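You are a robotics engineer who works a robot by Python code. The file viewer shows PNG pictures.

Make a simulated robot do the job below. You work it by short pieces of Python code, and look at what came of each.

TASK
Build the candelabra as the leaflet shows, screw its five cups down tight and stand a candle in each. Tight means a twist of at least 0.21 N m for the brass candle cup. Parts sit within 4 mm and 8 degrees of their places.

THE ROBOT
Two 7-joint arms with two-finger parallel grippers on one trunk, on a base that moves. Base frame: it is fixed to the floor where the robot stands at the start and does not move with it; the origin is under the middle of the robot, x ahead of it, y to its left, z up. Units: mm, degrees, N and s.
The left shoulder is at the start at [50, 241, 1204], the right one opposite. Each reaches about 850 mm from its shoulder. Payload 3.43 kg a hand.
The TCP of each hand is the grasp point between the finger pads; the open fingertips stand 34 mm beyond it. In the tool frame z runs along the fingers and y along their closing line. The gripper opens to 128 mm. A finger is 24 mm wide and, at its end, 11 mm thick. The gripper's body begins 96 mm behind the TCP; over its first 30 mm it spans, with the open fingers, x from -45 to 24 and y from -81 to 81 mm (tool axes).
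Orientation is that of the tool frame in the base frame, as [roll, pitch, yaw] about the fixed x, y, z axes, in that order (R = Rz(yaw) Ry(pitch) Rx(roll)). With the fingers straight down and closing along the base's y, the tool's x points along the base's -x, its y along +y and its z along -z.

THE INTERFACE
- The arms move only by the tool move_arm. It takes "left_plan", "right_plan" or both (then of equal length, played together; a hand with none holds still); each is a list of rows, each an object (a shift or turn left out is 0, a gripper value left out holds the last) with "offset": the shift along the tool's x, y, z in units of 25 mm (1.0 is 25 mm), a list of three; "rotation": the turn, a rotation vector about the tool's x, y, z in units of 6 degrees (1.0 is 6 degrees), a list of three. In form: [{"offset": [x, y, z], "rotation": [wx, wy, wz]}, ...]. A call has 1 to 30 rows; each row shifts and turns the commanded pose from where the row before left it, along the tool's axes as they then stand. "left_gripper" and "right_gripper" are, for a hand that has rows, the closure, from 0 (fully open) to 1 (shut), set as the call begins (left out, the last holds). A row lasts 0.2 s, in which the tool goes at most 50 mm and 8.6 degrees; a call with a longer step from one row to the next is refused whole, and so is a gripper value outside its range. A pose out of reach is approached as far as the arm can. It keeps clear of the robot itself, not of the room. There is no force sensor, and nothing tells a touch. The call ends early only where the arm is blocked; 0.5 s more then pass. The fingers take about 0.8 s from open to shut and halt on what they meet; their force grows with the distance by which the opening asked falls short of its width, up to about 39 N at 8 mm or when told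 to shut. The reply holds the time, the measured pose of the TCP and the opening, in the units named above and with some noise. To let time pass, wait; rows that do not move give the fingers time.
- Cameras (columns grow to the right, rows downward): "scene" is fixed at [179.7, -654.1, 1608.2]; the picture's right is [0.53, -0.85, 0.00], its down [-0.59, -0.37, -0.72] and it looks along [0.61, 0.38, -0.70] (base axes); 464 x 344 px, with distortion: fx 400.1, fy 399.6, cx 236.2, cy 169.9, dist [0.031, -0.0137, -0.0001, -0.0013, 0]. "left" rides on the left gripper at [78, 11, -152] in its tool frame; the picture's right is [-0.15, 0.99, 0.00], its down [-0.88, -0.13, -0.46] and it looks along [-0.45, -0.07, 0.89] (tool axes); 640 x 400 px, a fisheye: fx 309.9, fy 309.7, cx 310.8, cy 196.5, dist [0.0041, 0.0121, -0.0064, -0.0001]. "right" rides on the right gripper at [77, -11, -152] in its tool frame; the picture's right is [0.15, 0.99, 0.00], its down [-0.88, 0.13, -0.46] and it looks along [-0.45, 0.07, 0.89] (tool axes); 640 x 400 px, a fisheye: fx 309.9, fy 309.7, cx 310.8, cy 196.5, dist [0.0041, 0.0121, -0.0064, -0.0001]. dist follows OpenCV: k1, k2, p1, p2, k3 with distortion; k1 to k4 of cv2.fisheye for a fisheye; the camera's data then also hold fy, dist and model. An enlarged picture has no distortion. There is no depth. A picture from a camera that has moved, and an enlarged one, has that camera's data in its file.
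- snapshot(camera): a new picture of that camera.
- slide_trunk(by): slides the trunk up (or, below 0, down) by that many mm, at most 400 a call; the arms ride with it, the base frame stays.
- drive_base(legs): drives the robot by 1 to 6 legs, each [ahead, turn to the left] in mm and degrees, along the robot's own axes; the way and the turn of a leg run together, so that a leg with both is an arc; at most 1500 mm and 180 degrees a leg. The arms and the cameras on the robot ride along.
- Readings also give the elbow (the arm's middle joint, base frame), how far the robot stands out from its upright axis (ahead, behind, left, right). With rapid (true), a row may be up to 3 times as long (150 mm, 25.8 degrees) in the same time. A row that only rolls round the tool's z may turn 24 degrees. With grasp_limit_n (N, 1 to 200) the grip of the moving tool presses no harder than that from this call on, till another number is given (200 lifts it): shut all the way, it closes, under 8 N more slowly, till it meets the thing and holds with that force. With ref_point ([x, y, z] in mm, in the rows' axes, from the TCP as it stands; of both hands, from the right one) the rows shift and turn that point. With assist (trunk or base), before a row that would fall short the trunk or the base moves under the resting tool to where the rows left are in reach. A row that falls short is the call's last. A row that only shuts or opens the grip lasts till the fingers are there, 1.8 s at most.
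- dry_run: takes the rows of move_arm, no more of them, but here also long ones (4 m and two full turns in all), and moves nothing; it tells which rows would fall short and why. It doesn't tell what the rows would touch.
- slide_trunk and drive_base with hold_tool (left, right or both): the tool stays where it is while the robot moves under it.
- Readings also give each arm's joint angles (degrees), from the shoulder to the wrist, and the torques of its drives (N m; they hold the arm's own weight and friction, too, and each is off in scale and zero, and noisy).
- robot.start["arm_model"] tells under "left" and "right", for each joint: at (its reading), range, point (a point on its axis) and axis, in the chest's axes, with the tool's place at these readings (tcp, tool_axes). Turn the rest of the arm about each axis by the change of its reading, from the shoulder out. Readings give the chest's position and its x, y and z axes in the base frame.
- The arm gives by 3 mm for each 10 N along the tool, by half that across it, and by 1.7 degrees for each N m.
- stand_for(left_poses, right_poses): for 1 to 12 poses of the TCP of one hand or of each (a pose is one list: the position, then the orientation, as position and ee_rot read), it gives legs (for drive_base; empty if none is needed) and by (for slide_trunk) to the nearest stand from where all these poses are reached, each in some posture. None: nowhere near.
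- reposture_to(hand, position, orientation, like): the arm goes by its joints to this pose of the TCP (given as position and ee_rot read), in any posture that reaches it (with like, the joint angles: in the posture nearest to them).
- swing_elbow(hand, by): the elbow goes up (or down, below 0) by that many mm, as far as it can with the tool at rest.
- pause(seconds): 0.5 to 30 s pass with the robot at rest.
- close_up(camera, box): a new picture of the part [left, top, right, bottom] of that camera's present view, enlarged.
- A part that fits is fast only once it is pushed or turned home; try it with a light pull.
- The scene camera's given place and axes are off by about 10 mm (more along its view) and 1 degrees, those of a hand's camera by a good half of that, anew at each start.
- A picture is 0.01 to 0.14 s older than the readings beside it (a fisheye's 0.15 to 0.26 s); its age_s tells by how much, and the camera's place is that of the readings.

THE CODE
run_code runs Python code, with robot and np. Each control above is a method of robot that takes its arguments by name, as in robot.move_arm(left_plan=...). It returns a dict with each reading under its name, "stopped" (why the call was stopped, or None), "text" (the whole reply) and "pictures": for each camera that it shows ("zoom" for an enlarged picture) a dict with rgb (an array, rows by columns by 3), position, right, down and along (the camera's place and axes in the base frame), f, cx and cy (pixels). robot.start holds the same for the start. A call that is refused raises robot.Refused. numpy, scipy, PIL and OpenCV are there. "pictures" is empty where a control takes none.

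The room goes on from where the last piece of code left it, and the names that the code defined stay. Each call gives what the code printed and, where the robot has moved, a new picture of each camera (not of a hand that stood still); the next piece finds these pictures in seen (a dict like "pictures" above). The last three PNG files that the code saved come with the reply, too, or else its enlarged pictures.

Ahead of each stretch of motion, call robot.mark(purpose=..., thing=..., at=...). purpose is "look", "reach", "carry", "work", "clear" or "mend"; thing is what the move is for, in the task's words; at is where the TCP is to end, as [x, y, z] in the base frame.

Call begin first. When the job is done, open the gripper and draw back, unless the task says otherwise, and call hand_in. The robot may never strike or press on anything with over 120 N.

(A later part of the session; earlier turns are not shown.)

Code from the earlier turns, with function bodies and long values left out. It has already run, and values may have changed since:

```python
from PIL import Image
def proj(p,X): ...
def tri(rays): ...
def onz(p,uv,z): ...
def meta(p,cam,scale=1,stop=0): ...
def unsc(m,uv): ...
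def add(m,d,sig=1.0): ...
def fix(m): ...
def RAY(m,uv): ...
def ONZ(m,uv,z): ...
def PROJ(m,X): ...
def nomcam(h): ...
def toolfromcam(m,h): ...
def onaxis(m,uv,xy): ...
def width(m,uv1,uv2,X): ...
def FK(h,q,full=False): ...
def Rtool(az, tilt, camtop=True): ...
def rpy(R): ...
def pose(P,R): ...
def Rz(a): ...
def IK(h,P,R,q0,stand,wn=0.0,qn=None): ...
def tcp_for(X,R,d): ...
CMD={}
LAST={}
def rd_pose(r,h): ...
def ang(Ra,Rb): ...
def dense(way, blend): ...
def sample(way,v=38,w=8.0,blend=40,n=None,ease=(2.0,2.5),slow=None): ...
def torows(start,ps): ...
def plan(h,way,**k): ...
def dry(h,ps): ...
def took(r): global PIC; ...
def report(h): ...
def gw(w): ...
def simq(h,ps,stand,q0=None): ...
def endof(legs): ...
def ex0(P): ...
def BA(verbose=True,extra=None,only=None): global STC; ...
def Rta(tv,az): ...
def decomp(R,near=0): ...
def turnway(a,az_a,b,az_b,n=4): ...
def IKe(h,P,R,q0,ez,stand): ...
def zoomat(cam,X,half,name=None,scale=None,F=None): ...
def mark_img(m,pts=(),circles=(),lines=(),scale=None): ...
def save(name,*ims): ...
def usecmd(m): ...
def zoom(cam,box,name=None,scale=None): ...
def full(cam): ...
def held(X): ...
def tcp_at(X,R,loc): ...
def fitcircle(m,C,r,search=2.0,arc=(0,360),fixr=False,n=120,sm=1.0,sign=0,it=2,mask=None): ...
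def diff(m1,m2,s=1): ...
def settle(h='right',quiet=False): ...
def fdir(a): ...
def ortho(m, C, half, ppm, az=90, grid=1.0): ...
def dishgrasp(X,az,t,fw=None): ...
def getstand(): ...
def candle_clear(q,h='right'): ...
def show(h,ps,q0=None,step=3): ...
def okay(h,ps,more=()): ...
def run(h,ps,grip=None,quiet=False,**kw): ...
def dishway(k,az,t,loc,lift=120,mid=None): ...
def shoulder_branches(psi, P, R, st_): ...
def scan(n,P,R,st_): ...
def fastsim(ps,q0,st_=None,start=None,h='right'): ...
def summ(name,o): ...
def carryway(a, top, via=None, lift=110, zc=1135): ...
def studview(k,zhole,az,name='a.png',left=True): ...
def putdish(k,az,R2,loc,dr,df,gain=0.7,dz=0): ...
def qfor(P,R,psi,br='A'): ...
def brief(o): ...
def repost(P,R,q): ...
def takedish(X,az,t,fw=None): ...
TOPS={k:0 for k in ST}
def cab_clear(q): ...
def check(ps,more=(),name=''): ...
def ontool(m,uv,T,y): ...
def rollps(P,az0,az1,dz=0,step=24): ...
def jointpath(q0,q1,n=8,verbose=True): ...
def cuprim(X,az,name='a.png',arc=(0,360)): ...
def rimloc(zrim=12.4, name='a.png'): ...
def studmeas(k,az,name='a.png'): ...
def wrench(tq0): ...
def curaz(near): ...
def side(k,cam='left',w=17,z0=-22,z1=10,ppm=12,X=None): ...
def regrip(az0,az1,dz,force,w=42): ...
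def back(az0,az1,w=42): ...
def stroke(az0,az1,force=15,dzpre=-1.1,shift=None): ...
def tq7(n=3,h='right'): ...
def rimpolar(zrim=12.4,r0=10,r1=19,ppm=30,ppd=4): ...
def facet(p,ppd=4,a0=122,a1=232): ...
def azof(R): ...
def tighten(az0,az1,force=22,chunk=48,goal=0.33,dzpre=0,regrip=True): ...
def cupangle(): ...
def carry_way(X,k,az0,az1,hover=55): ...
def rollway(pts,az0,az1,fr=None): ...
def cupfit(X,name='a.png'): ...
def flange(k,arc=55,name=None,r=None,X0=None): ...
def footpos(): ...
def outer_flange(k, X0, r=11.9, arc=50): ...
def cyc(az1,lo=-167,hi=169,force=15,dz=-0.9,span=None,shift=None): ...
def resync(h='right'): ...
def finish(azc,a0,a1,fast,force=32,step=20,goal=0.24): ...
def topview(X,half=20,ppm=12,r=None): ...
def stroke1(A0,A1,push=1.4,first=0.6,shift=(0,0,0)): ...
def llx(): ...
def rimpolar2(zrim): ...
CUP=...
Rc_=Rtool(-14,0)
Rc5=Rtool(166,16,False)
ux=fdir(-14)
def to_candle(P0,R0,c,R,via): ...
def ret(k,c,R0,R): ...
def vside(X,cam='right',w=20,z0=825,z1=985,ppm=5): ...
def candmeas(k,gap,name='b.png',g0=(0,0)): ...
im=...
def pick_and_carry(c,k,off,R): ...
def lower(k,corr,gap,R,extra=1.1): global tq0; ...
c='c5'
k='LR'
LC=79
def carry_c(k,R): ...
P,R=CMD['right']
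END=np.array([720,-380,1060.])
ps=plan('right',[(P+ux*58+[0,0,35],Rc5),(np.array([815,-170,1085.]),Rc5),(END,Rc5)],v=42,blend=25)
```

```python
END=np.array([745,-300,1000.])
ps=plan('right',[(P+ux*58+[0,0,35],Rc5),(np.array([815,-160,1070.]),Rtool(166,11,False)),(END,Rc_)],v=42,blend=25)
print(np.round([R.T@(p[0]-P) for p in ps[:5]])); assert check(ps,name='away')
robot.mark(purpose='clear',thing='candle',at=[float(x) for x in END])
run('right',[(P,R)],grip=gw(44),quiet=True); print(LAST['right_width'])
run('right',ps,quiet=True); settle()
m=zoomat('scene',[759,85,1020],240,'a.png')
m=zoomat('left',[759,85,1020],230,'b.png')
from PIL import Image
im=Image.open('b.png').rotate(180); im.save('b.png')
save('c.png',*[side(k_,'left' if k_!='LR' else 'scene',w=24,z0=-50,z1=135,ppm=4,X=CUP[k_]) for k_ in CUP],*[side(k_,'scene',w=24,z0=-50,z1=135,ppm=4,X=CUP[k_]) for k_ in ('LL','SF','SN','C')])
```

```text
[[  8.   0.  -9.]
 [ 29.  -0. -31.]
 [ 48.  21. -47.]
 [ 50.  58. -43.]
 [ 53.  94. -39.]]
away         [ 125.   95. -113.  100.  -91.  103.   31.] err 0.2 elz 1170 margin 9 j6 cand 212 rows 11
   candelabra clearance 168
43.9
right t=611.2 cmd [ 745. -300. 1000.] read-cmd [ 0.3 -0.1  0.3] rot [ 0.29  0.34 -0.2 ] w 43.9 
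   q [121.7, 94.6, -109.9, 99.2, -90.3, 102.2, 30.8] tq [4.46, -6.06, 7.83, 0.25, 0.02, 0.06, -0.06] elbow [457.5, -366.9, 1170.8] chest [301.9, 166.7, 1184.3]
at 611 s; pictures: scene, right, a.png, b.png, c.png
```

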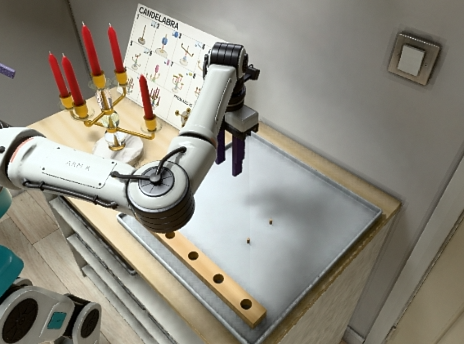

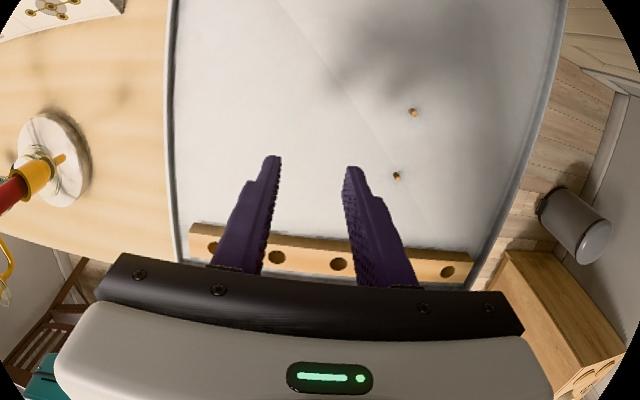

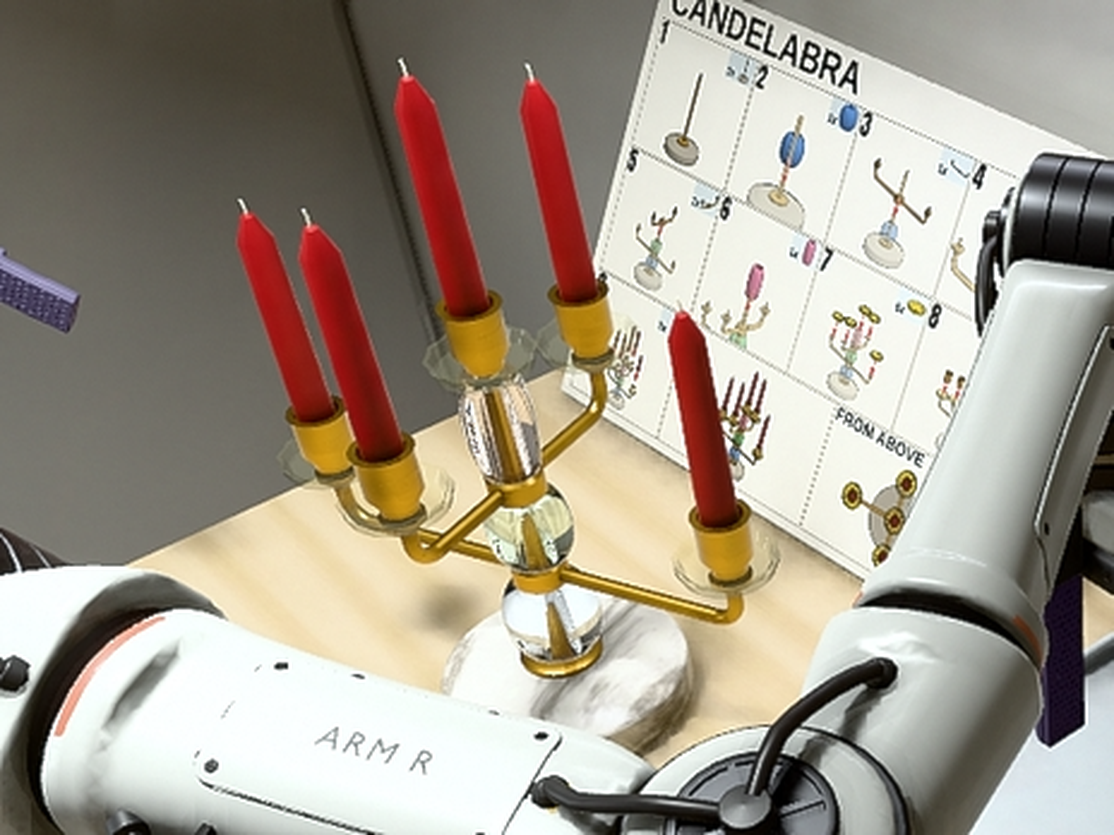

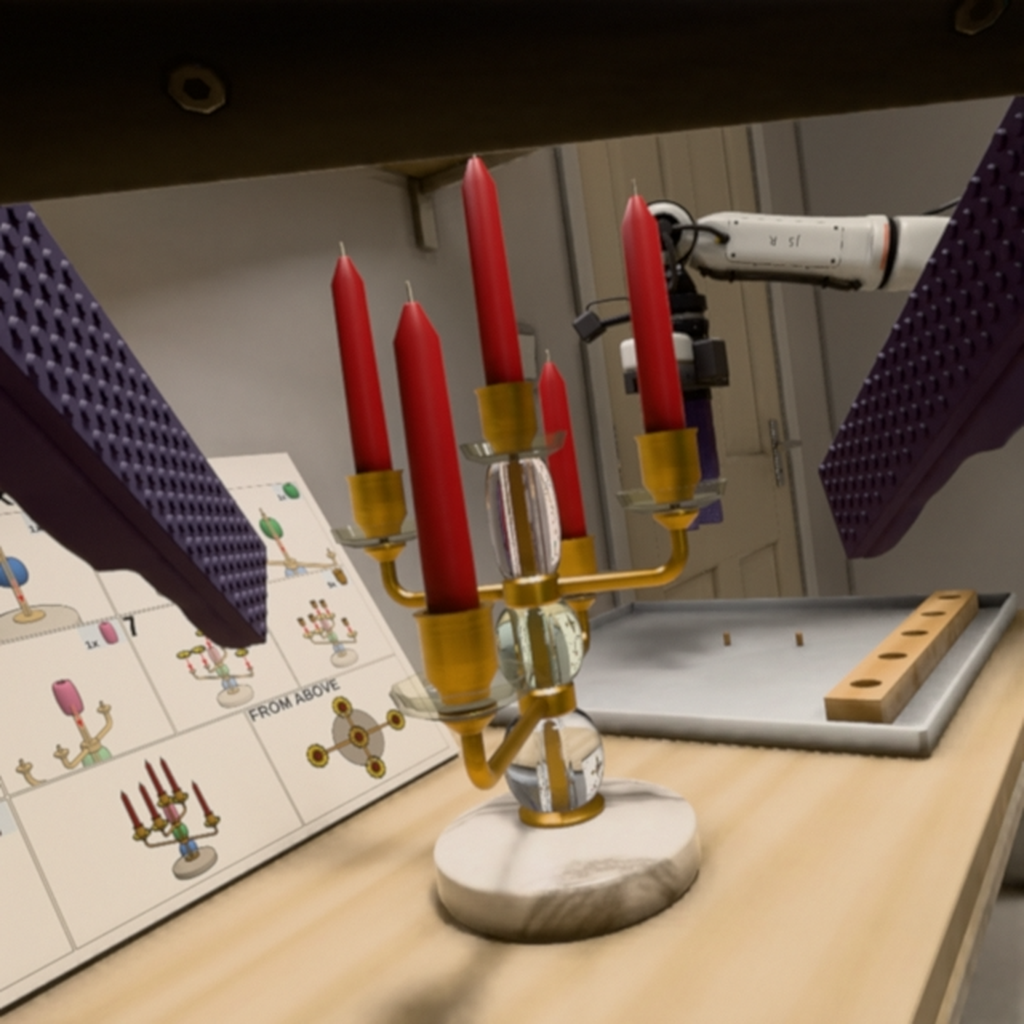

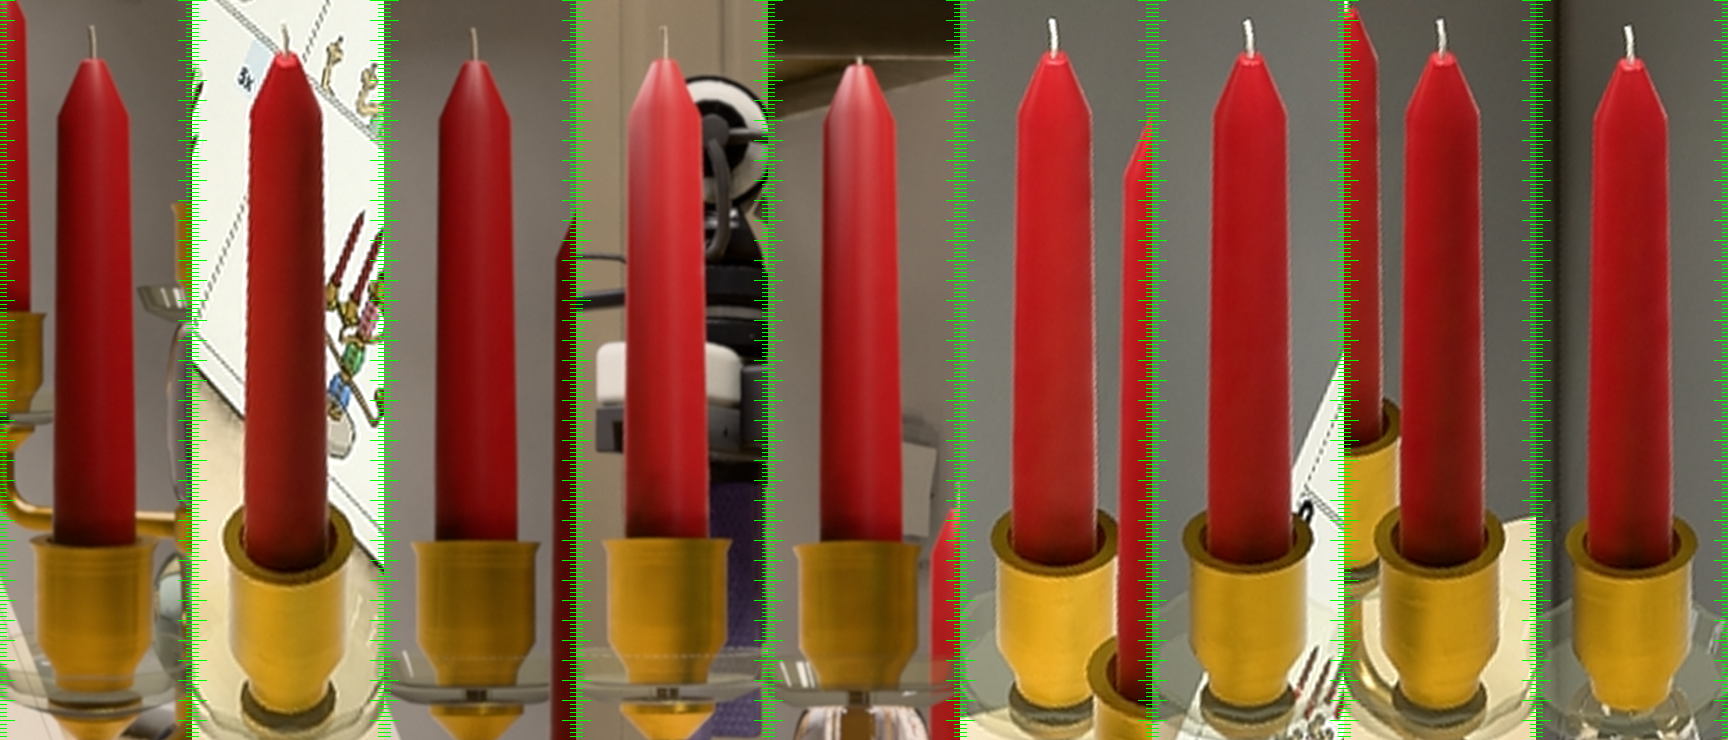

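```python
robot.mark(purpose='clear',thing='candelabra',at=[float(x) for x in CMD['right'][0]])
run('right',[CMD['right']],grip=0,quiet=True); print(LAST['right_width'],LAST['left_width'],LAST['t'])
```

```text
127.8 128.0 612.2
at 612 s; pictures: scene, right
```

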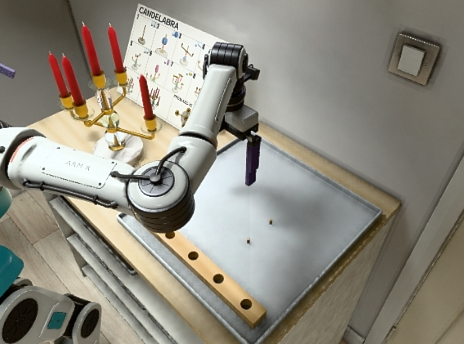

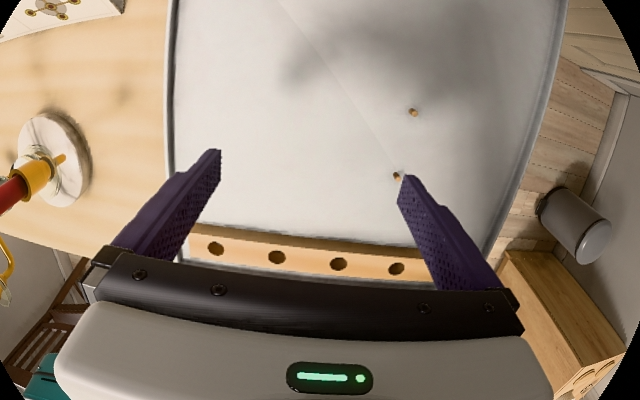

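Request:
hand_in()

```text
Handed in.
```

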